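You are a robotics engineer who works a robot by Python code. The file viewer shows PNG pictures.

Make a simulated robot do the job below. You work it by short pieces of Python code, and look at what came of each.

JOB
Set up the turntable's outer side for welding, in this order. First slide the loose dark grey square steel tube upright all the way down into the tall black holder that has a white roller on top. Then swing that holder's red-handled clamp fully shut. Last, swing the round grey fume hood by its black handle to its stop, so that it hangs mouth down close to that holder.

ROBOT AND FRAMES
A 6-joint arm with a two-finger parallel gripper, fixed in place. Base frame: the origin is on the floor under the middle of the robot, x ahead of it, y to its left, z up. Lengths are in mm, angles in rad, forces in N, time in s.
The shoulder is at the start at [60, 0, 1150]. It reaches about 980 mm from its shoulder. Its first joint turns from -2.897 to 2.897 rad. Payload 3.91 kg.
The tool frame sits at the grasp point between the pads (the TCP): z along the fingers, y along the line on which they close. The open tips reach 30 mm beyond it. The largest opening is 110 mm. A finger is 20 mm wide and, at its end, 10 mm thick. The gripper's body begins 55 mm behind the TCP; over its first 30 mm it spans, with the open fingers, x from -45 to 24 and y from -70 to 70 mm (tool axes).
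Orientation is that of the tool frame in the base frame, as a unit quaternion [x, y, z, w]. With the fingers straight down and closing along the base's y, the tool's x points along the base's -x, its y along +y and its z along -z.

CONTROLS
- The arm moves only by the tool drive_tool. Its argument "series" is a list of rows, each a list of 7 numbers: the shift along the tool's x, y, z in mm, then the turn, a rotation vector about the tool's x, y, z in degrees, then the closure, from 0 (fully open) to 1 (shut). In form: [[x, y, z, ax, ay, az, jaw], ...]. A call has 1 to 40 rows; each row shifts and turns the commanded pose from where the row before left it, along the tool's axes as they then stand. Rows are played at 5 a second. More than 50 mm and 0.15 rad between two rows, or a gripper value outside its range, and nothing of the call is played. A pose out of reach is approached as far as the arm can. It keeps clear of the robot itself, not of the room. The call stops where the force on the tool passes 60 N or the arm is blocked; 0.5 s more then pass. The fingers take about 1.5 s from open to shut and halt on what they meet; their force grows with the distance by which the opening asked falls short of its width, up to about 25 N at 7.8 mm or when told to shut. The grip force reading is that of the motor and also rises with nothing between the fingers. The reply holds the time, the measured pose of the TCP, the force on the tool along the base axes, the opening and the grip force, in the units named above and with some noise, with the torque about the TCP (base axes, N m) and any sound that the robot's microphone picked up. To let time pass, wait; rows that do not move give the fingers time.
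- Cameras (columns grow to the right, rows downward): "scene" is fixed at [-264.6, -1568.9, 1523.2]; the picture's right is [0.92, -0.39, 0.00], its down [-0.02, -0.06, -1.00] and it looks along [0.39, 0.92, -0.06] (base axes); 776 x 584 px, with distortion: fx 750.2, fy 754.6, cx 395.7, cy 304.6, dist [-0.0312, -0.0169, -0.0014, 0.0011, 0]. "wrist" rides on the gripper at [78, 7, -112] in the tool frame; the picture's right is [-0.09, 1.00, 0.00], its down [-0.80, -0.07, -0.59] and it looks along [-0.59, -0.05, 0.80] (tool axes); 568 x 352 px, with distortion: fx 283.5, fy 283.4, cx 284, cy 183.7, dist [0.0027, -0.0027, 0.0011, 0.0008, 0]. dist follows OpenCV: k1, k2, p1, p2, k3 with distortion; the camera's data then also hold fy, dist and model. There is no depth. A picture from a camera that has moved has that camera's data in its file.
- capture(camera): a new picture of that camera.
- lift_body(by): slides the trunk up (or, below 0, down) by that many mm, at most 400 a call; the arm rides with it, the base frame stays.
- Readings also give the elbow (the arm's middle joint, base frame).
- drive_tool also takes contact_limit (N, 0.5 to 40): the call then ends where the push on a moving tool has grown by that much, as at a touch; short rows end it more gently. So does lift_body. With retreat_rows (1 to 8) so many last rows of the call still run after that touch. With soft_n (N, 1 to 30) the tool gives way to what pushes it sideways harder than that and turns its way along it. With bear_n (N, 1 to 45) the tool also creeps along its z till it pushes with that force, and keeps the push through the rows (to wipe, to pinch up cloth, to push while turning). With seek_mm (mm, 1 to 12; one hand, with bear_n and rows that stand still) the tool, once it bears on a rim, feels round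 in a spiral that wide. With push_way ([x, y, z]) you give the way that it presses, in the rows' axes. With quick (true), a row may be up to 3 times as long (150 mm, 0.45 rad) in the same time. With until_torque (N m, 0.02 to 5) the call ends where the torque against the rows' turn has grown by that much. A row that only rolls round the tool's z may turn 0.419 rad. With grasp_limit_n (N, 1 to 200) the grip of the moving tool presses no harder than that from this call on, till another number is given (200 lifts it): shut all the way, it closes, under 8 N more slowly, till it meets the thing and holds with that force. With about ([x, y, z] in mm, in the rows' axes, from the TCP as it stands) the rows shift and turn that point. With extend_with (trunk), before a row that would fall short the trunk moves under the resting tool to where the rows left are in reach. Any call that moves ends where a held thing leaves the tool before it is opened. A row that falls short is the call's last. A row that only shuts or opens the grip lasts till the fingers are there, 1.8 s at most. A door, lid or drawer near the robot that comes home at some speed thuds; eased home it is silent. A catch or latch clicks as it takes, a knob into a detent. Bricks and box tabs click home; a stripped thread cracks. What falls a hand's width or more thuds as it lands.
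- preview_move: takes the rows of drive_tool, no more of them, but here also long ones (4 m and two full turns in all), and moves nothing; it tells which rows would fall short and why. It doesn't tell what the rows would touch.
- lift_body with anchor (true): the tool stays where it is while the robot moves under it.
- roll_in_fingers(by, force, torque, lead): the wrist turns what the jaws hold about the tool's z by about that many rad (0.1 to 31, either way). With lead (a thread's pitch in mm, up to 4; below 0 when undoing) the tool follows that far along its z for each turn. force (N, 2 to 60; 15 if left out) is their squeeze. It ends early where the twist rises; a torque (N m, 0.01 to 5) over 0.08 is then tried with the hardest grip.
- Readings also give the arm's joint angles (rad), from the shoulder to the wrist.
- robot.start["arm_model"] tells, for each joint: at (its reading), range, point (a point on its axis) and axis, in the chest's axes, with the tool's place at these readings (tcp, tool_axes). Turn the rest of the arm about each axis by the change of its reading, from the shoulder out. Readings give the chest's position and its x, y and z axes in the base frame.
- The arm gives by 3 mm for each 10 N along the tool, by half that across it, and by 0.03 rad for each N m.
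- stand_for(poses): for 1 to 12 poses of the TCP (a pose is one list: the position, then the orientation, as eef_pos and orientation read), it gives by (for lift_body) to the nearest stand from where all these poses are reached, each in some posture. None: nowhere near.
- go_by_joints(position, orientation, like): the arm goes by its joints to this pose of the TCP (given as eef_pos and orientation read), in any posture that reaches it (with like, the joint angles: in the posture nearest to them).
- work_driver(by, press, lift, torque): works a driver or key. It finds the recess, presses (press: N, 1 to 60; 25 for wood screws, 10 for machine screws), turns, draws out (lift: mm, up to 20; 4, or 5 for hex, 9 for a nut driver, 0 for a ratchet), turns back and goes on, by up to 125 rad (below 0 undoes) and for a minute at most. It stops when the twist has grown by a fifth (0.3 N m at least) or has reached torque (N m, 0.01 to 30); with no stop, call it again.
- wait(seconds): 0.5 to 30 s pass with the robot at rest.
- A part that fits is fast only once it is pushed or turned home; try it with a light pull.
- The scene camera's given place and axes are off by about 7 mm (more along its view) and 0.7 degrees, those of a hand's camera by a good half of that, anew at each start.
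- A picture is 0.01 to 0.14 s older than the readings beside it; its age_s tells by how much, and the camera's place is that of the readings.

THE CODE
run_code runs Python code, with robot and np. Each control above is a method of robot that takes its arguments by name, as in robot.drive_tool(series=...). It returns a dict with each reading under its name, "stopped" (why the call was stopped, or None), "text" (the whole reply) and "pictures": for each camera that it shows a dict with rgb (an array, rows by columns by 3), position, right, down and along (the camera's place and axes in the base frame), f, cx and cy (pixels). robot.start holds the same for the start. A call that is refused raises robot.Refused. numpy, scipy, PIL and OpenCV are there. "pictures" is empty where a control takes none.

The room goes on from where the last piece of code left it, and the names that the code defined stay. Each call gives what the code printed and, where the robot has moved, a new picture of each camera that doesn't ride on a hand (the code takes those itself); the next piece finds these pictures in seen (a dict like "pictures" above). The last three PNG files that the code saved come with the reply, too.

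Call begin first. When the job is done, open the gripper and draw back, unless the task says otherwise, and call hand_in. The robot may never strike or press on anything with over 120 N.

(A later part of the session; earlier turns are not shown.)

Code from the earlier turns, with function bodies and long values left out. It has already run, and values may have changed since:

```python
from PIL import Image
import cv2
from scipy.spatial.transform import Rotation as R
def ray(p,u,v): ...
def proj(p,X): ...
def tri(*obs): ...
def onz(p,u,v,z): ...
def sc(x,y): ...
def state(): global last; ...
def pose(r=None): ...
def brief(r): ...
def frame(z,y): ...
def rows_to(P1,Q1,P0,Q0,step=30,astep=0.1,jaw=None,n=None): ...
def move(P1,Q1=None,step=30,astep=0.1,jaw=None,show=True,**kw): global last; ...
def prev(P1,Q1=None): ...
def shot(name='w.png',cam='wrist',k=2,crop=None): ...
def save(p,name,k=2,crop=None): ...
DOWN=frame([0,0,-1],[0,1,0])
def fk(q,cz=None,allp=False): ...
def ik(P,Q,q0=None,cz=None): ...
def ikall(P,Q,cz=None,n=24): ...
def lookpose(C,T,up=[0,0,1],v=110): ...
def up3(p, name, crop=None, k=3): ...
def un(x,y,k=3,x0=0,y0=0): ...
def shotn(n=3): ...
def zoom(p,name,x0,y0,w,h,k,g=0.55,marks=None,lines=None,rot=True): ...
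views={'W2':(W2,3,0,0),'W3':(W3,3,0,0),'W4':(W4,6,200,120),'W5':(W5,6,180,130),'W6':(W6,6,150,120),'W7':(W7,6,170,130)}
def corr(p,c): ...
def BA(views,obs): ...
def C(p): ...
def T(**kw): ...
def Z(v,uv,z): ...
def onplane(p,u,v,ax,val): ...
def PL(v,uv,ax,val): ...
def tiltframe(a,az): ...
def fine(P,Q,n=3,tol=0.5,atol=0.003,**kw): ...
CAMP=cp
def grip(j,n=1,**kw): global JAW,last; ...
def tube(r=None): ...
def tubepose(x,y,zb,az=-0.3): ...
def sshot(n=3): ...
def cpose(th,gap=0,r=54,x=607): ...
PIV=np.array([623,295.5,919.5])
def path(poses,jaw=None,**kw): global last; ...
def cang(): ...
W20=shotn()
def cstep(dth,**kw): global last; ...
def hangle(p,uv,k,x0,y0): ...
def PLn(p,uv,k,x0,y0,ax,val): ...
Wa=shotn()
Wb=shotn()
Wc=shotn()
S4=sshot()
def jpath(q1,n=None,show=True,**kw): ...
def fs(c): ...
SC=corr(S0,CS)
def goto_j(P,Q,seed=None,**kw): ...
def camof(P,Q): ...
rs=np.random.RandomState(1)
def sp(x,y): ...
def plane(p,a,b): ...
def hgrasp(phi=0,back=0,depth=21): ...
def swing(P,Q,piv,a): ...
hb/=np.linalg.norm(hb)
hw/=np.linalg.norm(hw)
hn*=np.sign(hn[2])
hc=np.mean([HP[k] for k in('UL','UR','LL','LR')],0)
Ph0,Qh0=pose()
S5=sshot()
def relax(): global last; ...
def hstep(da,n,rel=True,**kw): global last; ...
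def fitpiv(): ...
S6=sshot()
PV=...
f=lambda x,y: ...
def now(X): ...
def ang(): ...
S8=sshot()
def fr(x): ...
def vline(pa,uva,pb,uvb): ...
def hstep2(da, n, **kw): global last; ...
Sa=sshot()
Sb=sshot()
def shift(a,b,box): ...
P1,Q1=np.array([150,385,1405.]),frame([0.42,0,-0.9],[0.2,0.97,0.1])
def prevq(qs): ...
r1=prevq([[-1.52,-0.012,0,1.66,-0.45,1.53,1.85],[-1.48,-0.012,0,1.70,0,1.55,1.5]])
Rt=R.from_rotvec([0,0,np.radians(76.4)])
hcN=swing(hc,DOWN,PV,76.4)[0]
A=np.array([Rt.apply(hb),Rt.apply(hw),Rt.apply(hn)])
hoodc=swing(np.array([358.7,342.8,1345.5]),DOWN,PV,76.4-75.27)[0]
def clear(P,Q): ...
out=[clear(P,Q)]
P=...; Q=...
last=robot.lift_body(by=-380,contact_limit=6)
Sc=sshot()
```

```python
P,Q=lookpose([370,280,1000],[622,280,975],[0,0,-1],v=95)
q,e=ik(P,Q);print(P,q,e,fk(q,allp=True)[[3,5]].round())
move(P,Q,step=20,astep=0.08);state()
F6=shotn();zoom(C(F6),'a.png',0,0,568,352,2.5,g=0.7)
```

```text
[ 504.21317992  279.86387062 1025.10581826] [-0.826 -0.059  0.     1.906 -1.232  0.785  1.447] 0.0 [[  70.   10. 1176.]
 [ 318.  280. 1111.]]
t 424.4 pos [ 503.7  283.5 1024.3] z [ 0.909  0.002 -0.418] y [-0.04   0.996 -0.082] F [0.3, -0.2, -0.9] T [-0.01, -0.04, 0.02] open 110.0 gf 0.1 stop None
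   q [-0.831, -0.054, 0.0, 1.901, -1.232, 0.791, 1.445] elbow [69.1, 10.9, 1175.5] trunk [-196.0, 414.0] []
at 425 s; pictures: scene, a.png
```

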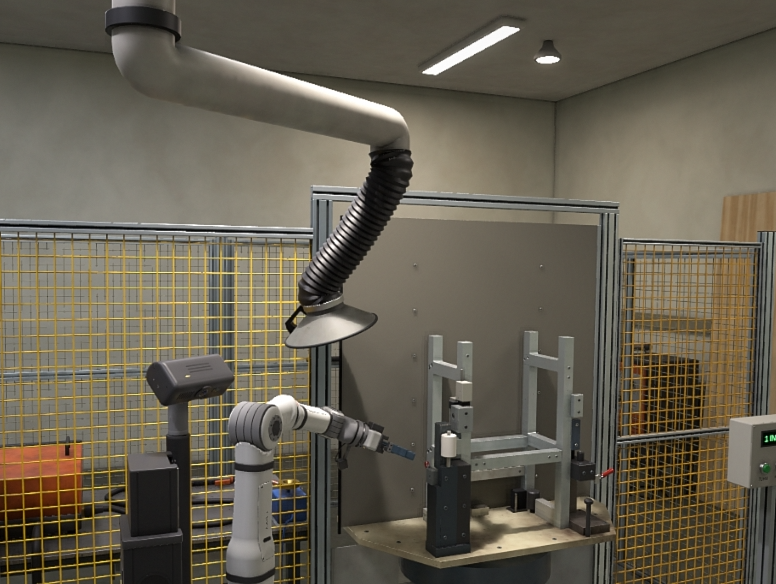

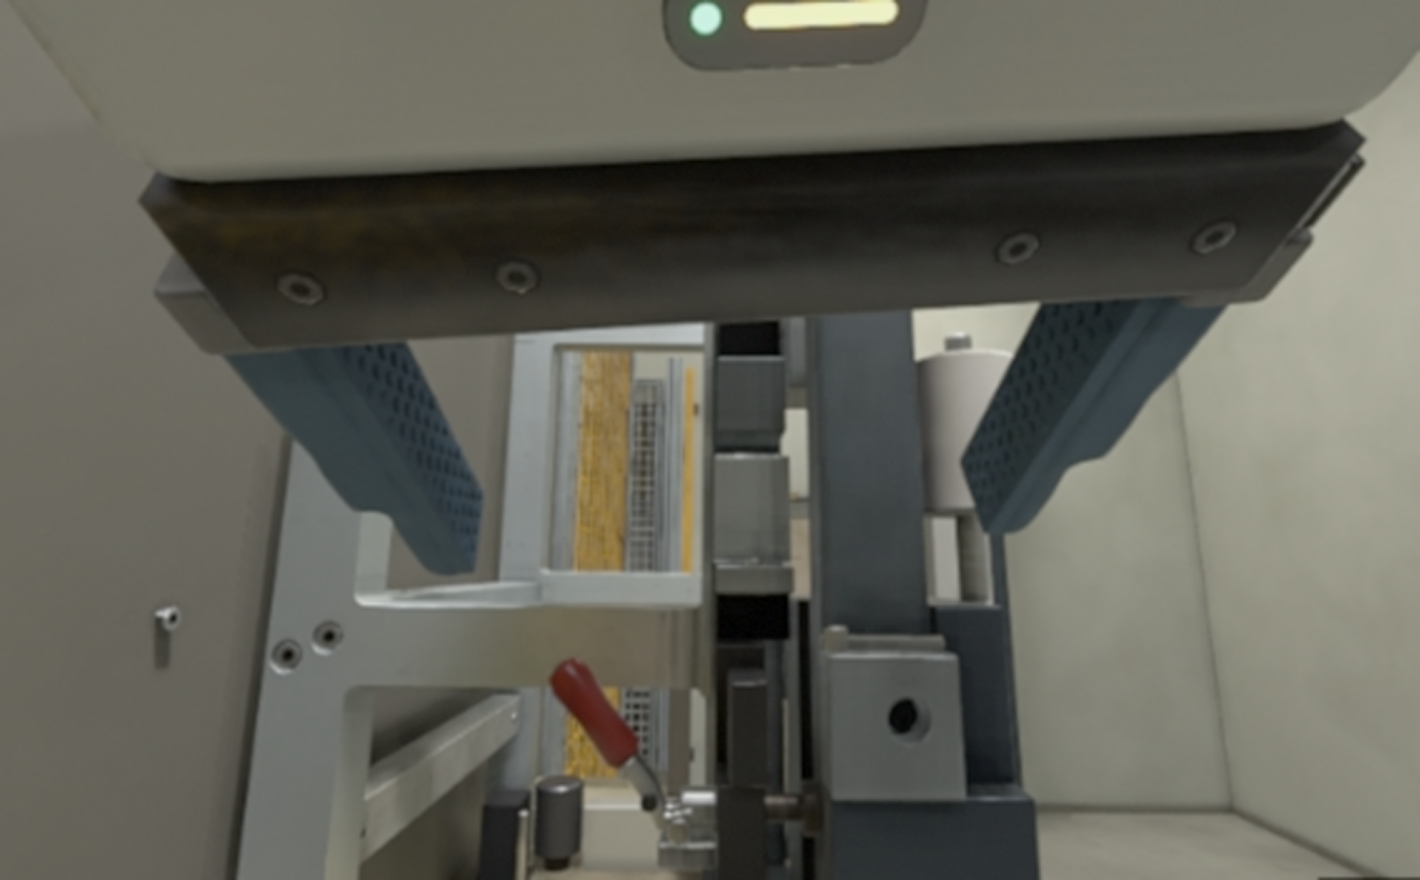

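```python
views['F6']=(F6,2.5,0,0);X=PL('F6',(567,677),0,623);d=X-PIV;print('handle',X,np.degrees(np.arctan2(d[2],d[1])))
move([430,60,1020],tiltframe(30,0),step=25,show=False)
move([420,-200,1050],tiltframe(20,-25),step=30);state()
tgt=np.array([-280,-280,2050.]);best=[]
for i in range(6000):
    q=np.array([rs.uniform(0.3,0.7),rs.uniform(0.3,0.7),0,rs.uniform(0.5,1.1),rs.uniform(-0.6,0.6),rs.uniform(-1.9,-1.3),rs.uniform(-0.6,0.6)])
    P,Q=fk(q);p=camof(P,Q);d=tgt-p['position']
    if d@p['along']<200:continue
    uv=np.array([284+283*(d@p['right'])/(d@p['along']),184+283*(d@p['down'])/(d@p['along'])])
    best.append((np.linalg.norm(uv-[284,100]),q.round(2),P.round(),uv.round()))
best.sort(key=lambda a:a[0])
for b in best[:4]:print(b)
```

```text
handle [623.  336.3 964.2] 47.61168137789841
t 429.5 pos [ 420.2 -198.1 1050. ] z [ 0.304 -0.146 -0.941] y [ 0.424  0.905 -0.004] F [0.6, -1.5, 0.2] T [-0.04, 0.01, 0.01] open 110.0 gf 0.1 stop None
   q [0.515, -0.15, 0.0, 1.634, 0.023, 1.314, -0.079] elbow [44.1, 9.9, 1172.6] trunk [-196.0, 414.0] []
(np.float64(2.262335660652642), array([ 0.65,  0.61,  0.  ,  0.56,  0.53, -1.64, -0.58]), array([ 401., -389., 1415.]), array([282., 101.]))
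(np.float64(2.8454130943479146), array([ 0.61,  0.3 ,  0.  ,  0.84,  0.39, -1.56,  0.13]), array([ 342., -290., 1508.]), array([284., 103.]))
(np.float64(3.5012437183287592), array([ 0.34,  0.34,  0.  ,  0.85,  0.47, -1.71, -0.5 ]), array([ 414., -223., 1467.]), array([281., 100.]))
(np.float64(3.6143191454330257), array([ 0.49,  0.44,  0.  ,  0.59,  0.44, -1.54, -0.26]), array([ 382., -270., 1506.]), array([283.,  96.]))
at 430 s; pictures: scene
```

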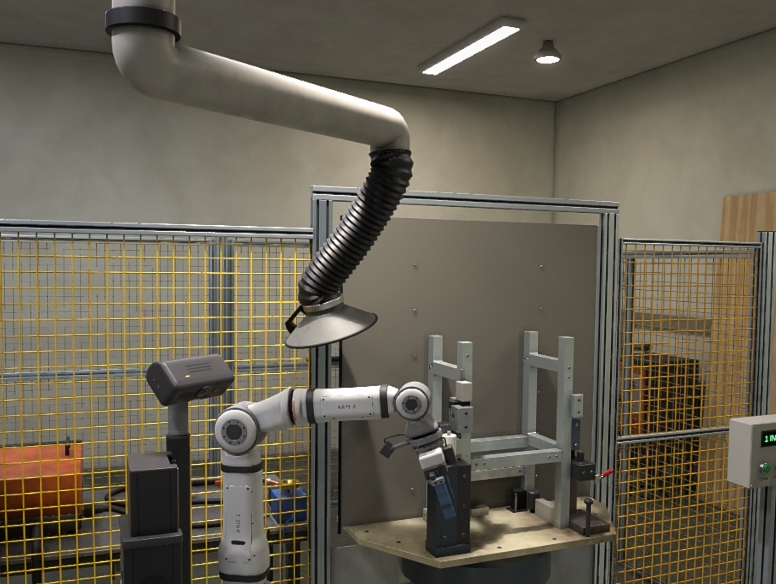

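```python
def handle_angle(p,show=None):
    a=p['f32'];red=(a[...,0]-np.maximum(a[...,1],a[...,2]))/(a.sum(2)+30)>0.16
    u,v=proj(C(p),PIV+45*np.array([0,np.cos(.85),np.sin(.85)]))[0]
    n,lab=cv2.connectedComponents(cv2.morphologyEx(red.astype(np.uint8),cv2.MORPH_CLOSE,np.ones((5,5),np.uint8)))
    k=lab[int(round(v)),int(round(u))];vv,uu=np.nonzero(lab==k)
    X=np.array([onplane(C(p),x,y,0,623) for x,y in zip(uu,vv)])[:,1:]
    c=X.mean(0);ax=np.linalg.svd(X-c,full_matrices=False)[2][0];ax*=np.sign(ax[0])
    return len(X),c.round(1),np.degrees(np.arctan2(ax[1],ax[0])).round(1),np.degrees(np.arctan2(*(c-PIV[1:])[::-1])).round(1)
for n,p in [('W20',W20),('Wa',Wa),('Wb',Wb),('Wc',Wc),('F6',F6)]:print(n,handle_angle(p))
zoom(C(F6),'a.png',200,250,140,102,8,g=0.7,marks=[[616,295.5,919.5],PIV+59*np.array([0,np.cos(.855),np.sin(.855)]),[589.4,249,984]])
```

```text
W20 (2033, array([326.5, 953.9]), np.float64(50.8), np.float64(48.0))
Wa (2042, array([327.3, 952.9]), np.float64(51.1), np.float64(46.4))
Wb (1972, array([324.4, 954.3]), np.float64(51.8), np.float64(50.3))
Wc (2183, array([325.6, 953.8]), np.float64(51.1), np.float64(48.7))
F6 (659, array([326.9, 953.2]), np.float64(50.5), np.float64(47.0))
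at 430 s; pictures: a.png
```

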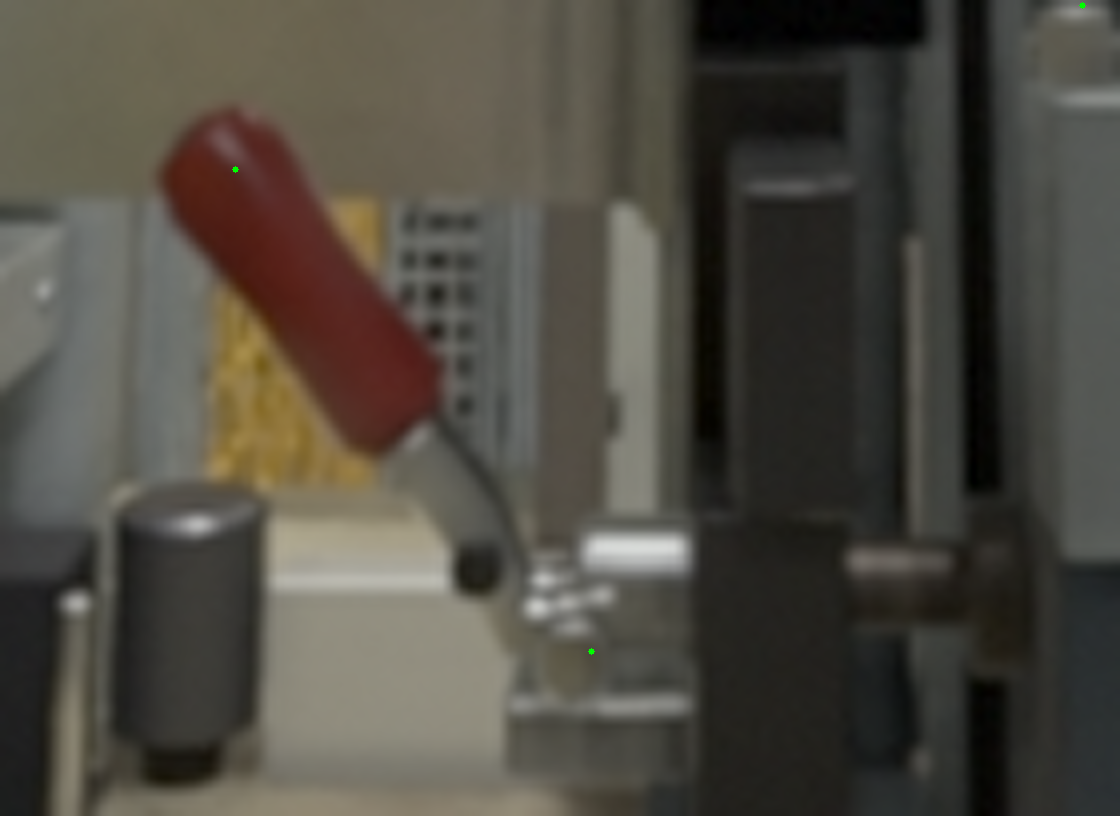

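```python
qv=[0.49,0.44,0,0.59,0.44,-1.54,-0.26];P,Q=fk(np.array(qv))
try:
    last=robot.go_by_joints(position=[float(x) for x in P],orientation=[float(x) for x in Q.as_quat()],like=qv);brief(last);state()
    U1=shotn();zoom(C(U1),'a.png',0,0,568,352,2.5,g=0.7,rot=False)
except robot.Refused as e: print('refused',e)
```

```text
t 434.2 pos [ 382.5 -271.9 1504.1] z [-0.588 -0.167  0.791] y [0.425 0.769 0.478] F [0.4, 0.0, 0.0] T [0.01, 0.0, 0.01] open 110.0 gf 0.1 stop None
   q [0.49, 0.445, 0.0, 0.579, 0.438, -1.536, -0.264] elbow [242.8, -99.6, 1117.7] trunk [-196.0, 414.0] []
at 435 s; pictures: scene, a.png
```

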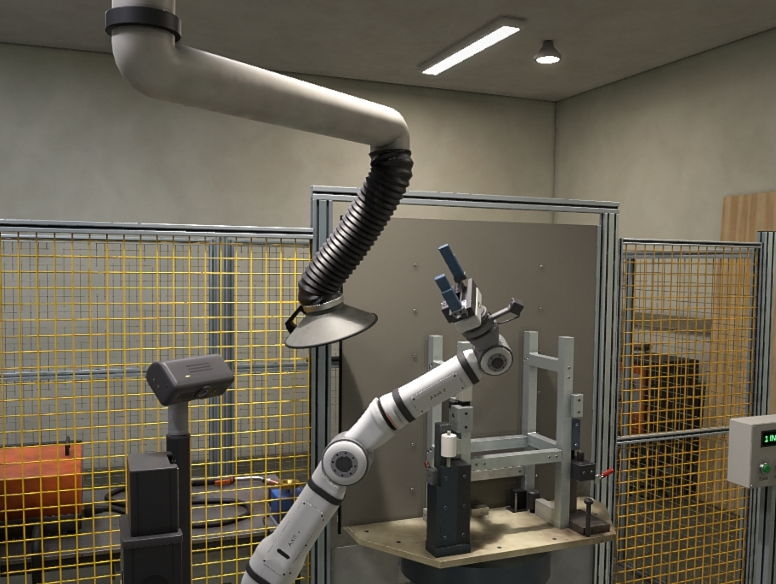

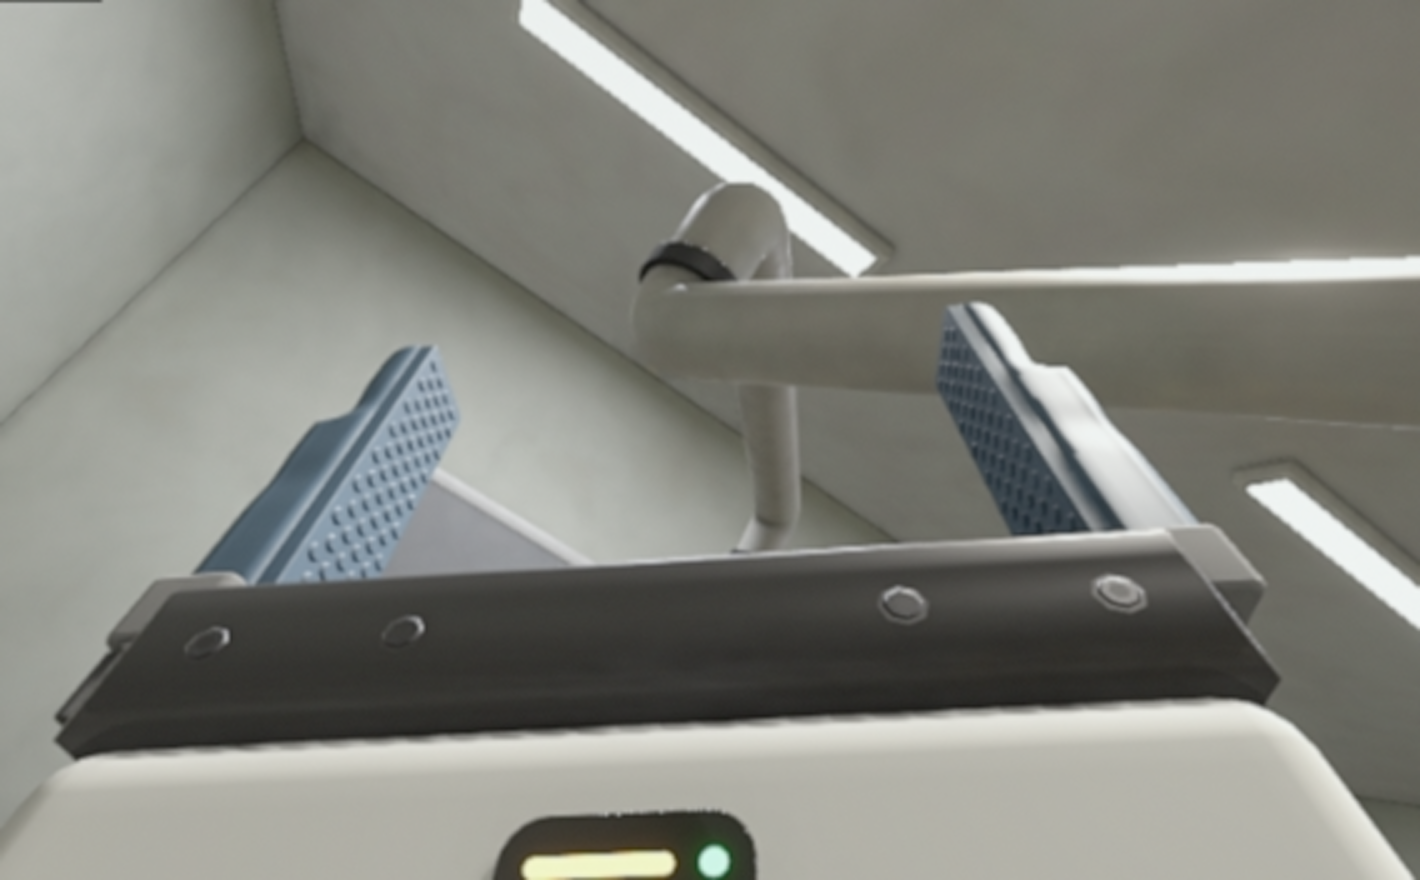

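```python
views['U1']=(U1,2.5,0,0)
def nr(x,y,k=2.5,x0=0,y0=0): return (x0+(x+.5)/k-.5,y0+(y+.5)/k-.5)
print('ring',tri((C(U1),*nr(686,272)),(SC,143,22)))
for uv in [(770,520),(745,555),(745,205)]:print(ray(C(U1),*nr(*uv)))
P,Q=lookpose([480,-300,1500],[-900,-50,1800],up=-np.array(U1['down']),v=90)
q,e=ik(P,Q);print(P,q,e)
```

```text
ring (array([-175.8, -272.6, 1918.6]), [5.0, 5.0])
(array([ 505.04679131, -292.31797422, 1450.78691885]), array([-0.88228308,  0.30660585,  0.35716861]))
(array([ 505.04679131, -292.31797422, 1450.78691885]), array([-0.90400421,  0.30336132,  0.30124459]))
(array([ 505.04679131, -292.31797422, 1450.78691885]), array([-0.74873552,  0.03790819,  0.66178402]))
[ 350.77194588 -256.48457748 1492.92777708] [ 0.497  0.62   0.     0.196  0.443 -1.746 -0.301] 41.2
at 435 s; pictures: none, as the robot has not moved
```

```python
def search(tgt,box,uv0=(284,110),n=8000):
    best=[]
    for i in range(n):
        q=np.array([rs.uniform(*b) if b else 0 for b in box])
        P,Q=fk(q);p=camof(P,Q);d=tgt-p['position']
        if d@p['along']<200:continue
        uv=np.array([284+283*(d@p['right'])/(d@p['along']),184+283*(d@p['down'])/(d@p['along'])])
        best.append((round(np.linalg.norm(uv-uv0)),q.round(2),P.round(),uv.round()))
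    best.sort(key=lambda a:a[0]);return best[:3]
tgt=np.array([-900,150,1950.])
b1=search(tgt,[(0.3,0.6),(0.2,0.6),None,(0.4,0.9),(0,1.2),(-1.95,-1.4),(-1.2,0.6)]);b2=search(tgt,[(1.4,1.8),(0.3,0.7),None,(0.4,0.9),(-1.2,0.6),(-1.95,-1.4),(-1,1.2)])
for b in b1+b2:print(b)
```

```text
(1, array([ 0.51,  0.2 ,  0.  ,  0.77,  0.29, -1.83, -0.12]), array([ 254., -173., 1525.]), array([285., 110.]))
(4, array([ 0.38,  0.44,  0.  ,  0.61,  0.  , -1.93,  0.39]), array([ 382., -130., 1469.]), array([288., 112.]))
(5, array([ 0.43,  0.34,  0.  ,  0.65,  0.23, -1.86, -0.14]), array([ 317., -167., 1500.]), array([284., 105.]))
(3, array([ 1.49,  0.5 ,  0.  ,  0.79,  0.5 , -1.91,  1.19]), array([   4., -461., 1392.]), array([285., 107.]))
(3, array([ 1.54,  0.66,  0.  ,  0.82,  0.52, -1.93,  0.93]), array([ -19., -555., 1297.]), array([287., 112.]))
(5, array([ 1.48,  0.47,  0.  ,  0.87,  0.55, -1.84,  0.86]), array([ 1.000e+00, -4.830e+02,  1.387e+03]), array([289., 111.]))
at 435 s; pictures: none, as the robot has not moved
```

```python
def goq(qv):
    global last
    P,Q=fk(np.array(qv))
    last=robot.go_by_joints(position=[float(x) for x in P],orientation=[float(x) for x in Q.as_quat()],like=[float(x) for x in qv]);brief(last);state()
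goq([0.43,0.40,0,0.62,0.15,-1.88,0.1])
U2=shotn();zoom(C(U2),'a.png',0,0,568,352,2.5,g=0.7,rot=False)
path(jpath([1.2,0.48,0,0.75,0.45,-1.88,0.85]));state()
U3=shotn();zoom(C(U3),'b.png',0,0,568,352,2.5,g=0.7,rot=False)
```

```text
t 435.9 pos [ 350.1 -164.5 1486. ] z [-0.744  0.182  0.643] y [0.278 0.959 0.05 ] F [-0.9, 0.4, 0.3] T [-0.03, 0.01, 0.04] open 110.0 gf 0.1 stop None
   q [0.428, 0.405, 0.0, 0.607, 0.152, -1.871, 0.103] elbow [237.3, -82.3, 1124.3] trunk [-196.0, 414.0] []
t 438.6 pos [ 137.1 -436.5 1415.2] z [-0.594  0.386  0.706] y [ 0.392  0.905 -0.164] F [0.0, 0.3, -0.3] T [-0.01, 0.0, 0.04] open 110.0 gf 0.1 stop None
   q [1.203, 0.475, 0.0, 0.754, 0.45, -1.88, 0.852] elbow [139.1, -201.9, 1113.7] trunk [-196.0, 414.0] []
at 439 s; pictures: scene, a.png, b.png
```

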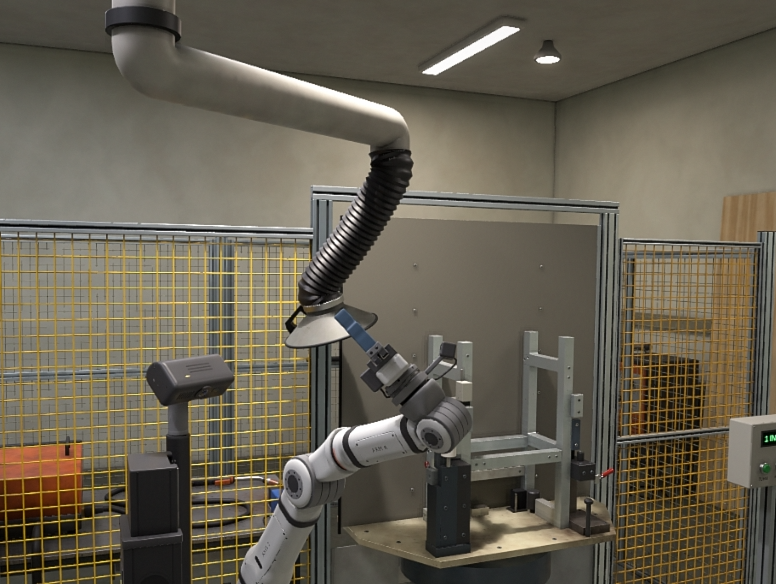

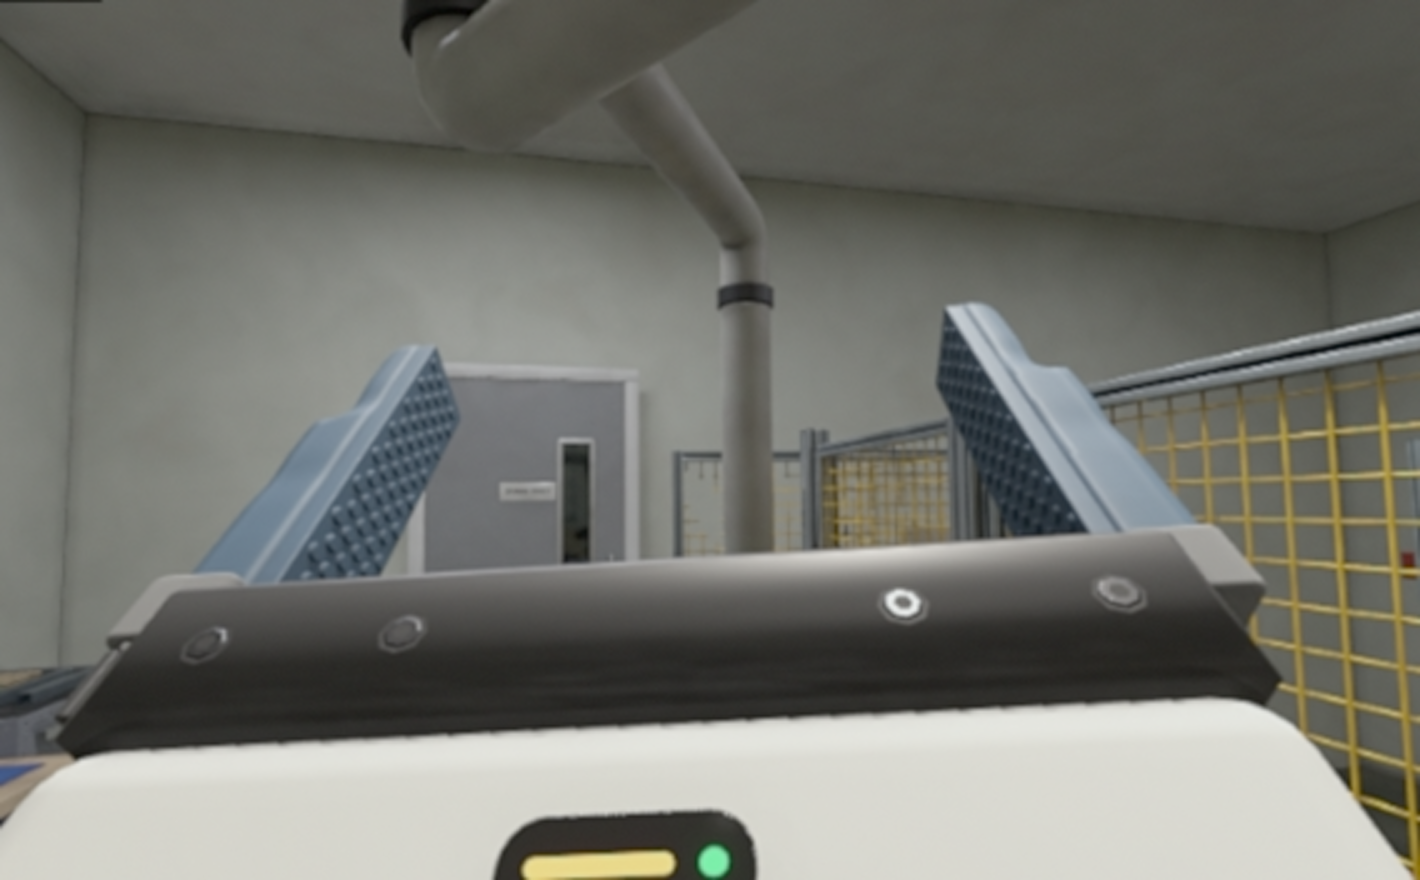

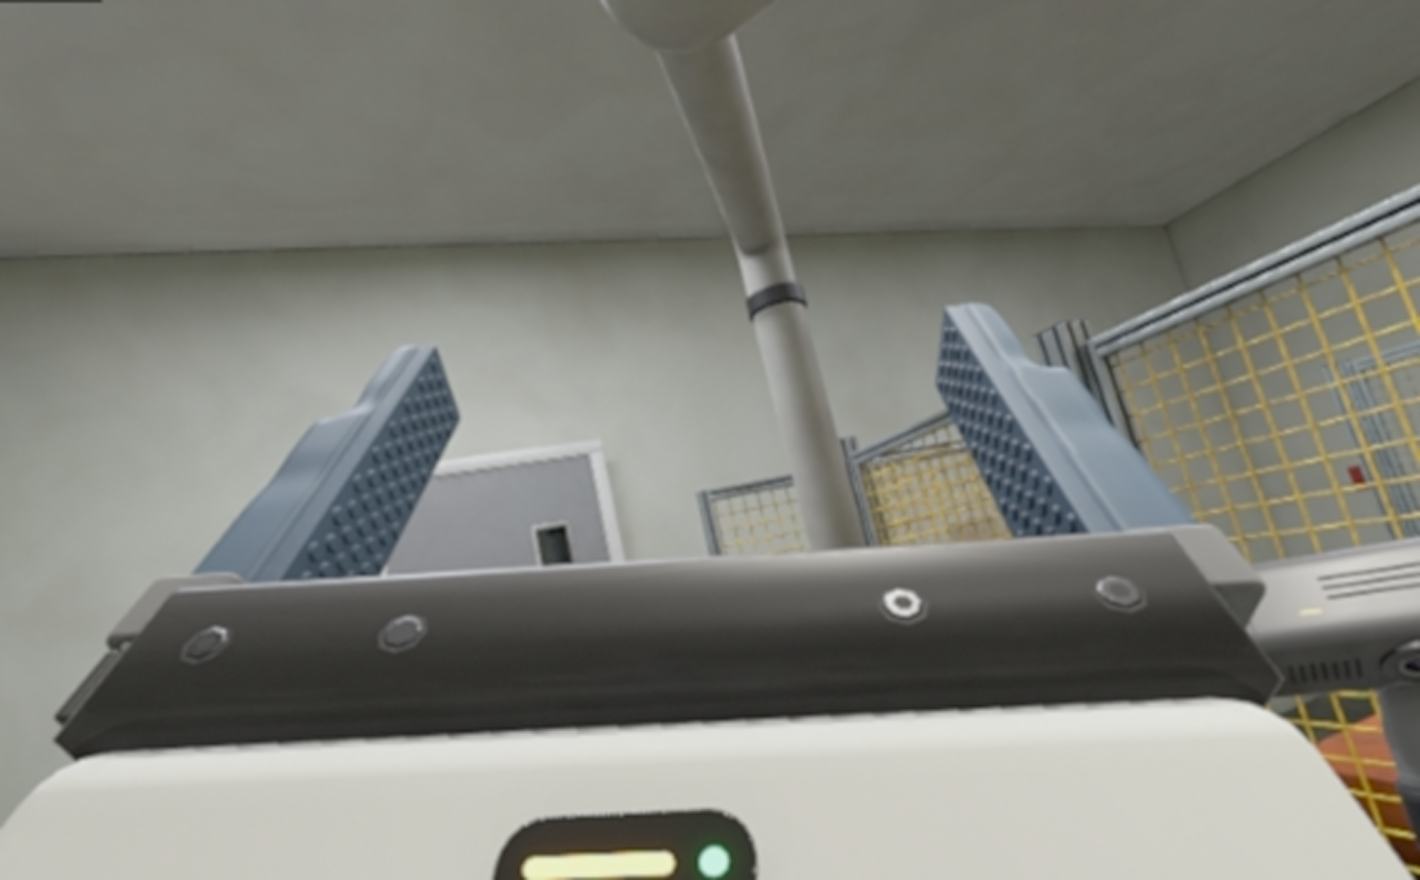

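```python
SH,e=tri((C(U2),*nr(745,297)),(C(U3),*nr(777,301)),(C(U1),*nr(745,562)));print('shoulder',SH,e)
SH,e=tri((C(U2),*nr(745,297)),(C(U3),*nr(777,301)));print('shoulder',SH,e)
EL=tri((C(U1),*nr(686,272)),(SC,143,22))[0]
L1=np.linalg.norm((EL-SH)[:2]);print('L1',L1)
def ringat(u,v):
    o,d=ray(SC,u,v);o=o[:2]-SH[:2];d=d[:2]/np.linalg.norm(d[:2]);b=o@d;t=-b-np.sqrt(b*b-(o@o-L1**2));return SH[:2]+o+t*d
def az(v): return np.degrees(np.arctan2(v[1],v[0]))
for nm,p in [('start',S4),('grip',S5),('39',S6),('75',S8),('end',Sb)]:
    zoom(p,'tmp_%s.png'%nm,30,0,170,80,4,g=0.7,rot=False)
im=Image.new('RGB',(1360,960))
for i,nm in enumerate(['start','39','75','end']): im.paste(Image.open('tmp_%s.png'%nm),((i%2)*680,(i//2)*320))
import os
for nm in ['start','grip','39','75','end']:os.remove('tmp_%s.png'%nm)
im.crop((0,0,1360,640)).save('s.png')
for u,H in [(88,Ph0[:2]),(104,[539.2,-481.1]),(120,[542.5,-88.2]),(133,[405,230]),(137,[348.4,305.2]),(143,[244,405.3])]:
    E=ringat(u,10);H=np.array(H);print(u,E.round(),'link1',az(E-SH[:2]).round(1),'L2',np.linalg.norm(H-E).round(),'link2',az(H-E).round(1),'elbow',(az(H-E)-az(E-SH[:2])).round(1))
```

```text
shoulder [-878.6  194.8 1896.8] [11.4, 5.5, 15.5]
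shoulder [-905.6  214.9 1906.2] [1.0, 1.0]
L1 877.6470190230239
88 [-263. -383.] link1 -42.9 L2 789.0 link2 -21.5 elbow 21.4
104 [-241. -358.] link1 -40.7 L2 789.0 link2 -9.0 elbow 31.8
120 [-217. -329.] link1 -38.3 L2 796.0 link2 17.6 elbow 55.9
133 [-196. -301.] link1 -36.0 L2 802.0 link2 41.5 elbow 77.5
137 [-189. -292.] link1 -35.3 L2 804.0 link2 48.0 elbow 83.3
143 [-179. -277.] link1 -34.1 L2 803.0 link2 58.2 elbow 92.3
at 439 s; pictures: s.png
```

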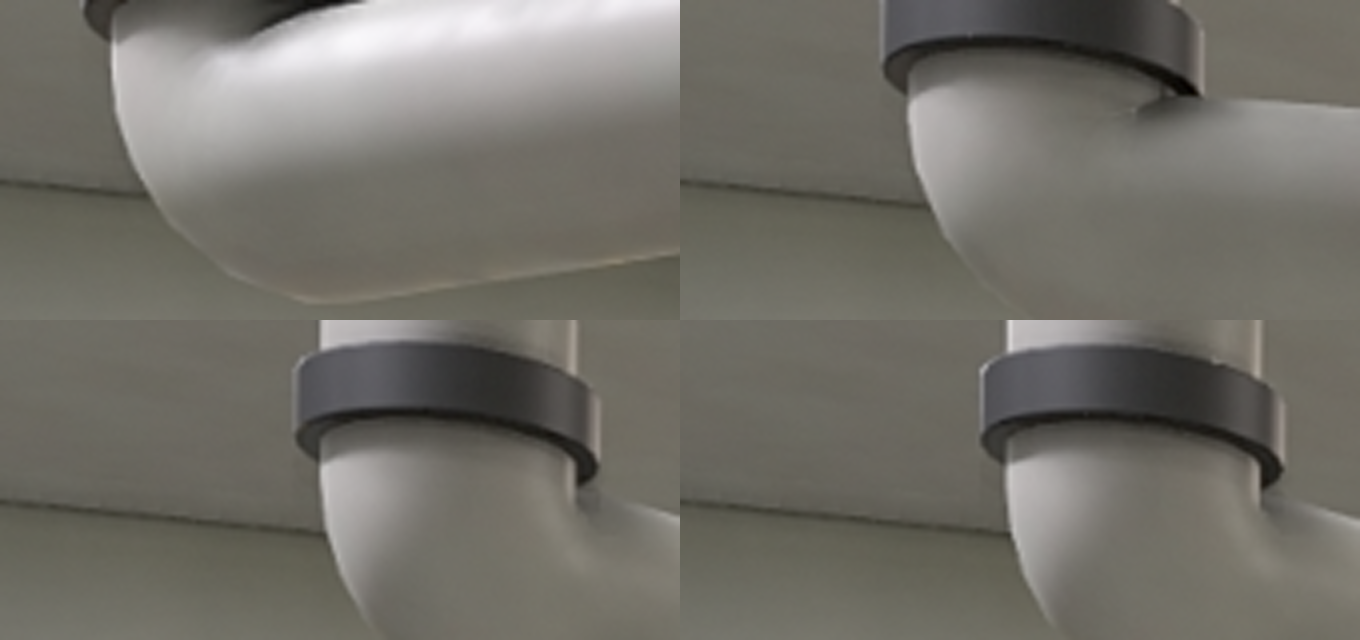

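```python
print('upright top',onplane(SC,464,342,1,270),onplane(SC,435,335,1,450),onplane(SC,566,337,1,270))
goq([0.9,0.0,0,1.7,0,1.55,0.3])
JAW=0.6
ps=jpath([-1.478,-0.007,0,1.693,0.003,1.555,1.501]);path(ps);state()
brief(last)
```

```text
upright top [ 703.3  270.  1310.2] [ 700.3  450.  1312.6] [1042.4  270.  1313.3]
t 443.9 pos [ 299.8 -302.7  959.4] z [-0.064  0.08  -0.995] y [ 0.932  0.362 -0.031] F [-0.2, 0.5, 0.1] T [0.0, -0.01, -0.03] open 110.0 gf 0.0 stop None
   q [0.901, -0.005, 0.0, 1.703, 0.0, 1.546, 0.302] elbow [82.4, -27.8, 1171.4] trunk [-196.0, 414.0] []
t 450.3 pos [ 92.4 384.3 970.8] z [-0.013 -0.092 -0.996] y [ 0.019  0.996 -0.092] F [-0.6, 0.1, -0.1] T [0.0, -0.01, 0.01] open 44.0 gf 0.0 stop None
   q [-1.484, -0.014, 0.0, 1.684, 0.005, 1.566, 1.504] elbow [63.0, 35.0, 1174.9] trunk [-196.0, 414.0] []
t 450.8 pos [ 92.8 384.3 970.9] z [-0.015 -0.092 -0.996] y [ 0.021  0.996 -0.092] F [0.5, -0.1, 1.0] T [0.02, 0.0, 0.03] open 44.0 gf 0.1 stop None
   q [-1.48, -0.016, 0.0, 1.684, 0.007, 1.566, 1.501] elbow [63.0, 35.0, 1174.9] trunk [-196.0, 414.0] []
at 451 s; pictures: scene
```

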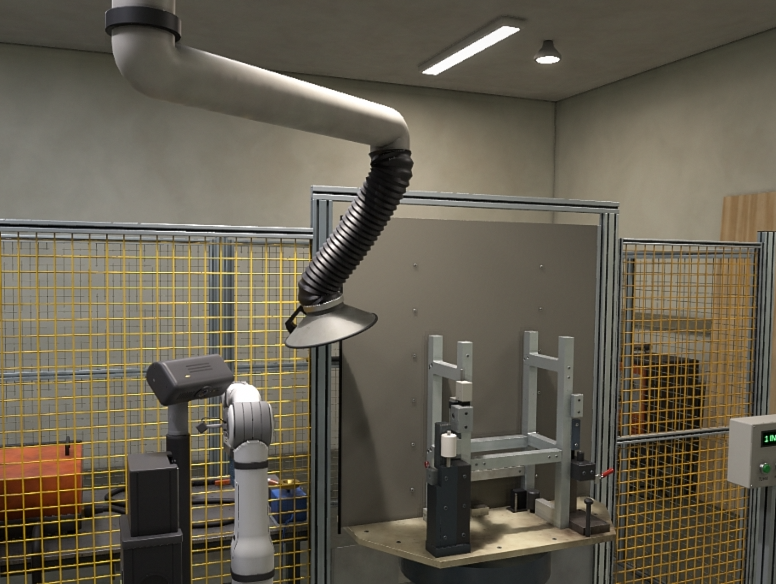

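```python
last=robot.lift_body(by=378,contact_limit=6);brief(last);state()
qa=np.array([-1.515,-0.012,0,1.66,-0.45,1.53,1.85]);qb=np.array([-1.526,-0.005,0,1.646,-0.752,1.497,2.098])
path(jpath(qa,8),contact_limit=3);state()
path(jpath(qb,7),contact_limit=3);state()
G1=shotn();zoom(C(G1),'a.png',150,100,270,250,3,g=0.6)
```

```text
t 474.8 pos [  92.6  383.5 1349.4] z [-0.015 -0.092 -0.996] y [ 0.021  0.996 -0.092] F [0.1, -0.1, -0.9] T [0.01, 0.0, -0.01] open 44.0 gf 0.0 stop None
   q [-1.482, -0.016, 0.0, 1.677, 0.007, 1.571, 1.503] elbow [61.9, 32.4, 1550.8] trunk [-574.0, 36.0] []
t 479.2 pos [ 170.6  394.3 1371. ] z [ 0.431 -0.049 -0.901] y [0.285 0.955 0.084] F [-0.4, 0.2, 0.1] T [-0.01, 0.0, 0.01] open 44.0 gf 0.1 stop None
   q [-1.515, -0.01, 0.0, 1.66, -0.449, 1.527, 1.852] elbow [62.0, 32.6, 1547.0] trunk [-574.0, 36.0] []
t 482.7 pos [ 219.   404.9 1407.9] z [ 0.682 -0.011 -0.731] y [0.361 0.874 0.324] F [-0.3, 0.7, 0.3] T [-0.02, -0.01, -0.01] open 44.0 gf 0.1 stop None
   q [-1.524, -0.005, 0.0, 1.649, -0.754, 1.497, 2.093] elbow [62.3, 34.9, 1548.3] trunk [-574.0, 36.0] []
at 483 s; pictures: scene, a.png
```

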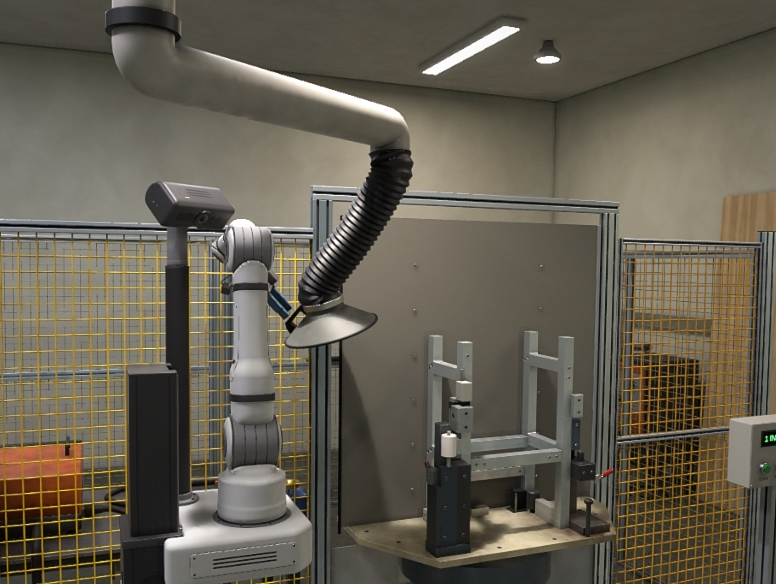

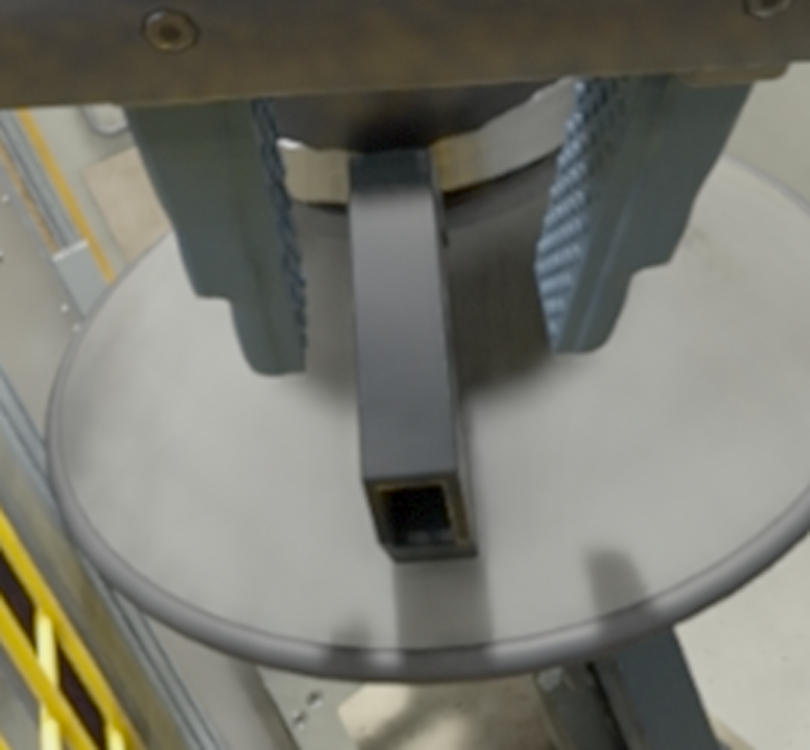

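```python
move([243.8,405,1389],frame([0.674,-0.033,-0.738],[0.393,0.862,0.32]),step=4,contact_limit=4);state()
grip(0.76,2);grip(1.0,4);state()
EL=ringat(143,20)
def ringpx(p=None):
    p=p or sshot(2);g=cv2.cvtColor(p['f32'],cv2.COLOR_RGB2GRAY)
    return p
def ringshift(a,b,box=(100,2,185,42)): return shift(a,b,box)
def arc(piv,da,n,rel=False,**kw):
    global last
    P0,Q0=pose();rows=[];P,Q=P0,Q0
    F=np.array(last['wrist_force']);dz=np.array([0,0,np.clip(F[2]/6,-1,1)])
    a=np.clip(np.array(last['ft_torque'])*0.02,-0.015,0.015) if rel else np.zeros(3)
    for i in range(n):
        P1,Q1=swing(P0+dz*(i+1)/n,R.from_rotvec(a*(i+1)/n)*Q0,piv,da*(i+1)/n);rows+=rows_to(P1,Q1,P,Q,n=1,jaw=1.0);P,Q=P1,Q1
    last=robot.drive_tool(series=rows,**kw);st=last['stopped'];tx=last['text']
    state();P,Q=pose();F=np.array(last['mean force'] if 'mean force' in last else last['wrist_force'])
    print(P,'F',F.round(1),'T',last['ft_torque'],'open',last['opening'],st,[l for l in tx.split('\n') if l.split(':')[0] not in robot.start and 'mean' not in l and 'joints allow' not in l])
    return st
Sr0=sshot()
for i in range(4):
    st=arc(EL,-3,8,contact_limit=10)
    print('   ring shift',ringshift(Sr0,sshot(2)))
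    if st:break
```

```text
t 485.2 pos [ 243.7  405.1 1389.6] z [ 0.675 -0.036 -0.737] y [0.397 0.859 0.323] F [-0.5, 0.6, -0.2] T [-0.01, 0.01, 0.01] open 44.0 gf 0.1 stop None
   q [-1.461, 0.01, 0.0, 1.681, -0.749, 1.442, 2.107] elbow [66.1, 41.1, 1546.0] trunk [-574.0, 36.0] []
t 487.1 pos [ 243.6  405.4 1389.2] z [ 0.675 -0.037 -0.737] y [0.398 0.86  0.321] F [-1.2, -0.6, 0.7] T [0.0, -0.04, 0.0] open 25.9 gf 0.1 stop None
   q [-1.461, 0.012, 0.0, 1.681, -0.749, 1.442, 2.107] elbow [66.1, 41.1, 1546.0] trunk [-574.0, 36.0] []
t 488.9 pos [ 244.4  405.  1389.4] z [ 0.671 -0.045 -0.74 ] y [0.403 0.86  0.314] F [1.1, 2.0, 1.5] T [-0.2, 0.12, -0.18] open 22.1 gf 24.2 stop None
   q [-1.459, 0.016, 0.0, 1.674, -0.744, 1.452, 2.103] elbow [63.1, 44.6, 1546.2] trunk [-574.0, 36.0] []
[ 278.4  381.5 1388.1] F [-2.4 -1.  -0.4] T [-0.27, 0.18, -0.26] open 21.5 None []
   ring shift [-0.27 -0.13]
[ 311.3  356.2 1389.1] F [-2.9  0.2  1.8] T [-0.39, 0.41, -0.48] open 21.5 None []
   ring shift [-0.27 -0.14]
[ 344.6  328.7 1389.4] F [-5.4 -2.  -0.2] T [-0.15, 0.37, -0.42] open 21.5 None []
   ring shift [-0.21 -0.07]
[ 374.9  301.9 1389.3] F [-4.  -0.3 -0.2] T [-0.1, 0.41, -0.45] open 21.5 None []
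   ring shift [-0.11 -0.02]
at 500 s; pictures: scene
```

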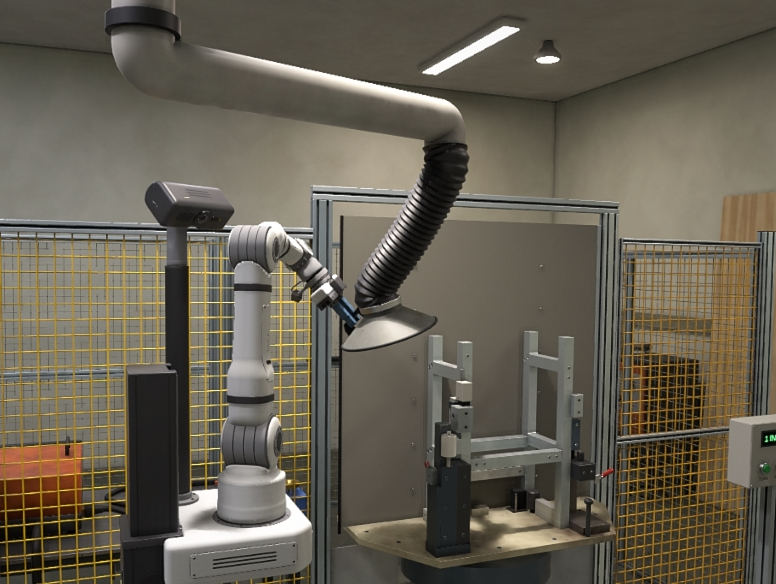

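```python
for i in range(3):
    st=arc(EL,-3,8,contact_limit=10)
    if st:break
P,Q=pose()
l2=az(P[:2]-EL);print('link2',l2)
# square grasp: the first grasp (relaxed), turned with link 2
E0=ringat(92,3);l20=az(Ph0[:2]-E0);print('E0',E0,'link1',az(E0-SH[:2]),'l2',l20,np.linalg.norm(Ph0[:2]-E0),np.linalg.norm(P[:2]-EL))
Q73=frame([0.756,-0.442,-0.483],[0.596,0.771,0.226]);P73=np.array([317.3,339.5,1391.])
dl=l2-az(P73[:2]-ringat(139,18));Qn=R.from_rotvec([0,0,np.radians(dl)])*Q73
cen=P+Q.apply([0,0,17]);Pn=cen+Qn.apply([-7,0,-16]);print(Pn,Qn.as_matrix().round(2),np.degrees((Q.inv()*Qn).as_rotvec()))
grip(0.62,3)
move(Pn,Qn,step=3,astep=0.04,contact_limit=4);state()
G2=shotn();zoom(C(G2),'a.png',150,100,270,250,3,g=0.6)
```

```text
[ 404.3  271.8 1389.2] F [-6.6 -1.9 -0.2] T [-0.1, 0.37, -0.47] open 21.5 None []
[ 434.   241.5 1389.9] F [-6.7 -1.8  0.3] T [-0.21, 0.52, -0.54] open 21.5 None []
[ 461.1  208.7 1389. ] F [-6.4 -1.2  0.1] T [-0.1, 0.39, -0.52] open 21.5 None []
link2 37.21122371168013
E0 [-257.62460267 -377.03933342] link1 -42.41236497411783 l2 -22.0757098213934 785.6199356659113 803.7359304681279
[ 462.37500129  210.0667316  1389.96124184] [[-0.15  0.76  0.63]
 [ 0.51  0.6  -0.61]
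 [-0.85  0.23 -0.48]] [  6.88408524 -23.27267945  -0.59305297]
t 510.2 pos [ 461.3  208.6 1389.1] z [ 0.592 -0.292 -0.751] y [0.701 0.646 0.302] F [-0.7, 0.3, -0.2] T [0.02, 0.0, 0.0] open 42.2 gf 0.0 stop None
   q [-0.764, -0.056, 0.0, 1.744, -0.714, 1.255, 1.861] elbow [69.0, 10.7, 1550.0] trunk [-573.0, 37.0] []
t 512.9 pos [ 463.9  211.8 1390.9] z [ 0.655 -0.594 -0.468] y [0.743 0.619 0.253] F [0.3, -0.3, 0.2] T [0.03, 0.01, 0.01] open 42.2 gf 0.0 stop None
   q [-0.89, 0.063, 0.0, 1.765, -1.084, 1.503, 2.115] elbow [100.3, 49.9, 1543.8] trunk [-573.0, 37.0] []
at 513 s; pictures: scene, a.png
```

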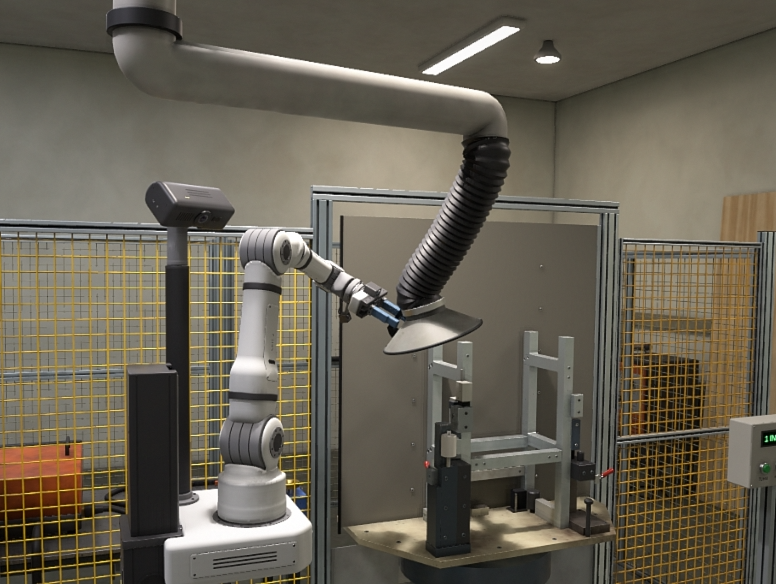

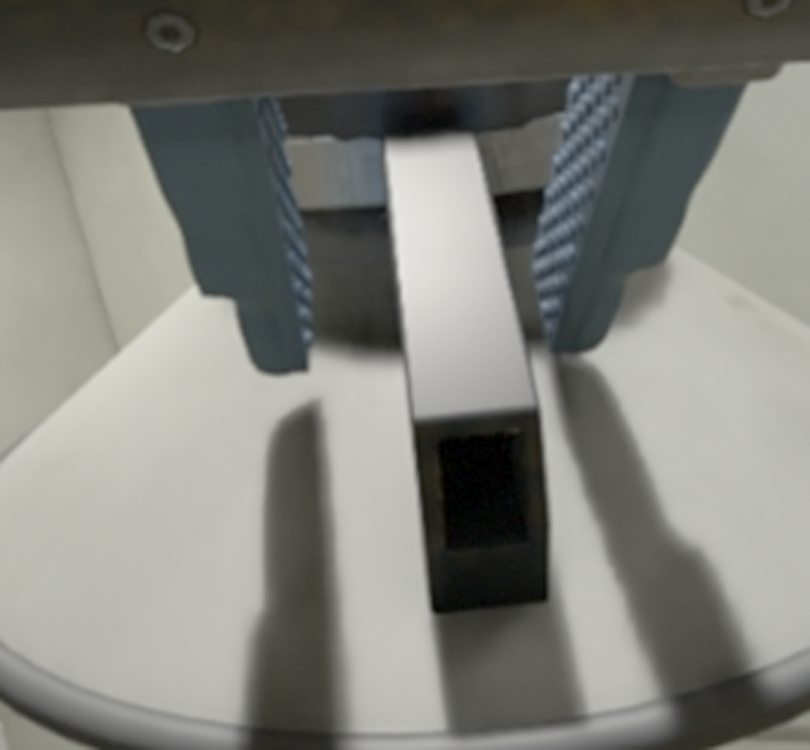

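```python
P,Q=pose();move(P+Q.apply([0,-2.7,1]),Q,show=False)
grip(0.8,2);grip(1.0,4);state()
Sr0=sshot()
for i in range(12):
    st=arc(EL,-4.2,10,rel=True,contact_limit=10)
    if st:break
print('ring shift',ringshift(Sr0,sshot(2)))
P,Q=pose();print('link2',az(P[:2]-EL),np.degrees((Q*Qh0.inv()).as_rotvec()))
```

```text
t 515.5 pos [ 463.5  210.  1389.6] z [ 0.651 -0.597 -0.469] y [0.746 0.615 0.254] F [-0.6, -0.6, 0.8] T [-0.03, 0.01, 0.01] open 22.3 gf 0.3 stop None
   q [-0.89, 0.058, 0.0, 1.775, -1.086, 1.499, 2.119] elbow [96.9, 43.8, 1544.7] trunk [-573.0, 37.0] []
t 517.6 pos [ 462.6  210.4 1388.4] z [ 0.645 -0.6   -0.474] y [0.751 0.614 0.244] F [-2.3, -0.9, 0.0] T [-0.02, 0.22, -0.34] open 19.6 gf 24.2 stop None
   q [-0.89, 0.059, 0.0, 1.77, -1.077, 1.508, 2.112] elbow [99.0, 47.8, 1544.8] trunk [-573.0, 37.0] []
[ 494.5  162.3 1389.8] F [-5.3  0.2  0. ] T [-0.12, 0.42, -0.44] open 19.5 None []
[ 525.8  111.5 1390.8] F [-8.3 -0.7 -2.2] T [-0.13, 0.31, -0.58] open 19.0 None []
[ 553.1   60.7 1388.6] F [-7.4 -0.  -0. ] T [0.09, 0.25, -0.33] open 19.0 None []
[ 575.8    5.5 1389.9] F [-9.4 -0.4 -2.5] T [0.1, 0.16, -0.28] open 19.0 None []
[ 595.   -48.9 1389.2] F [-10.1   0.1  -0.3] T [0.0, 0.0, -0.17] open 19.0 None []
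[ 609.8 -105.2 1390.1] F [-10.8   1.   -0.2] T [0.16, 0.21, -0.27] open 19.0 None []
[ 620.6 -164.1 1390.6] F [-13.    1.6  -3.6] T [-0.05, -0.07, -0.31] open 19.0 None []
[ 623.9 -222.6 1390.2] F [-14.1   2.3  -1. ] T [0.1, 0.05, -0.18] open 19.0 None []
[ 623.5 -280.9 1389.5] F [-20.9   3.2  -1.4] T [0.1, -0.05, -0.13] open 19.0 None []
[ 618.8 -338.6 1388.8] F [-10.3  -0.6   0.1] T [-0.03, 0.0, 0.16] open 19.0 stopped in row 10: the force on the tool changed by as much as was asked; the commanded pose now lies on the row's line, as far along as the tool got ["stopped in row 10: the force on the tool changed by as much as was asked; the commanded pose now lies on the row's line, as far along as the tool got"]
ring shift [6.25 3.81]
link2 -4.389209081567413 [-0.26268622  1.43126628 14.70353074]
at 551 s; pictures: scene
```

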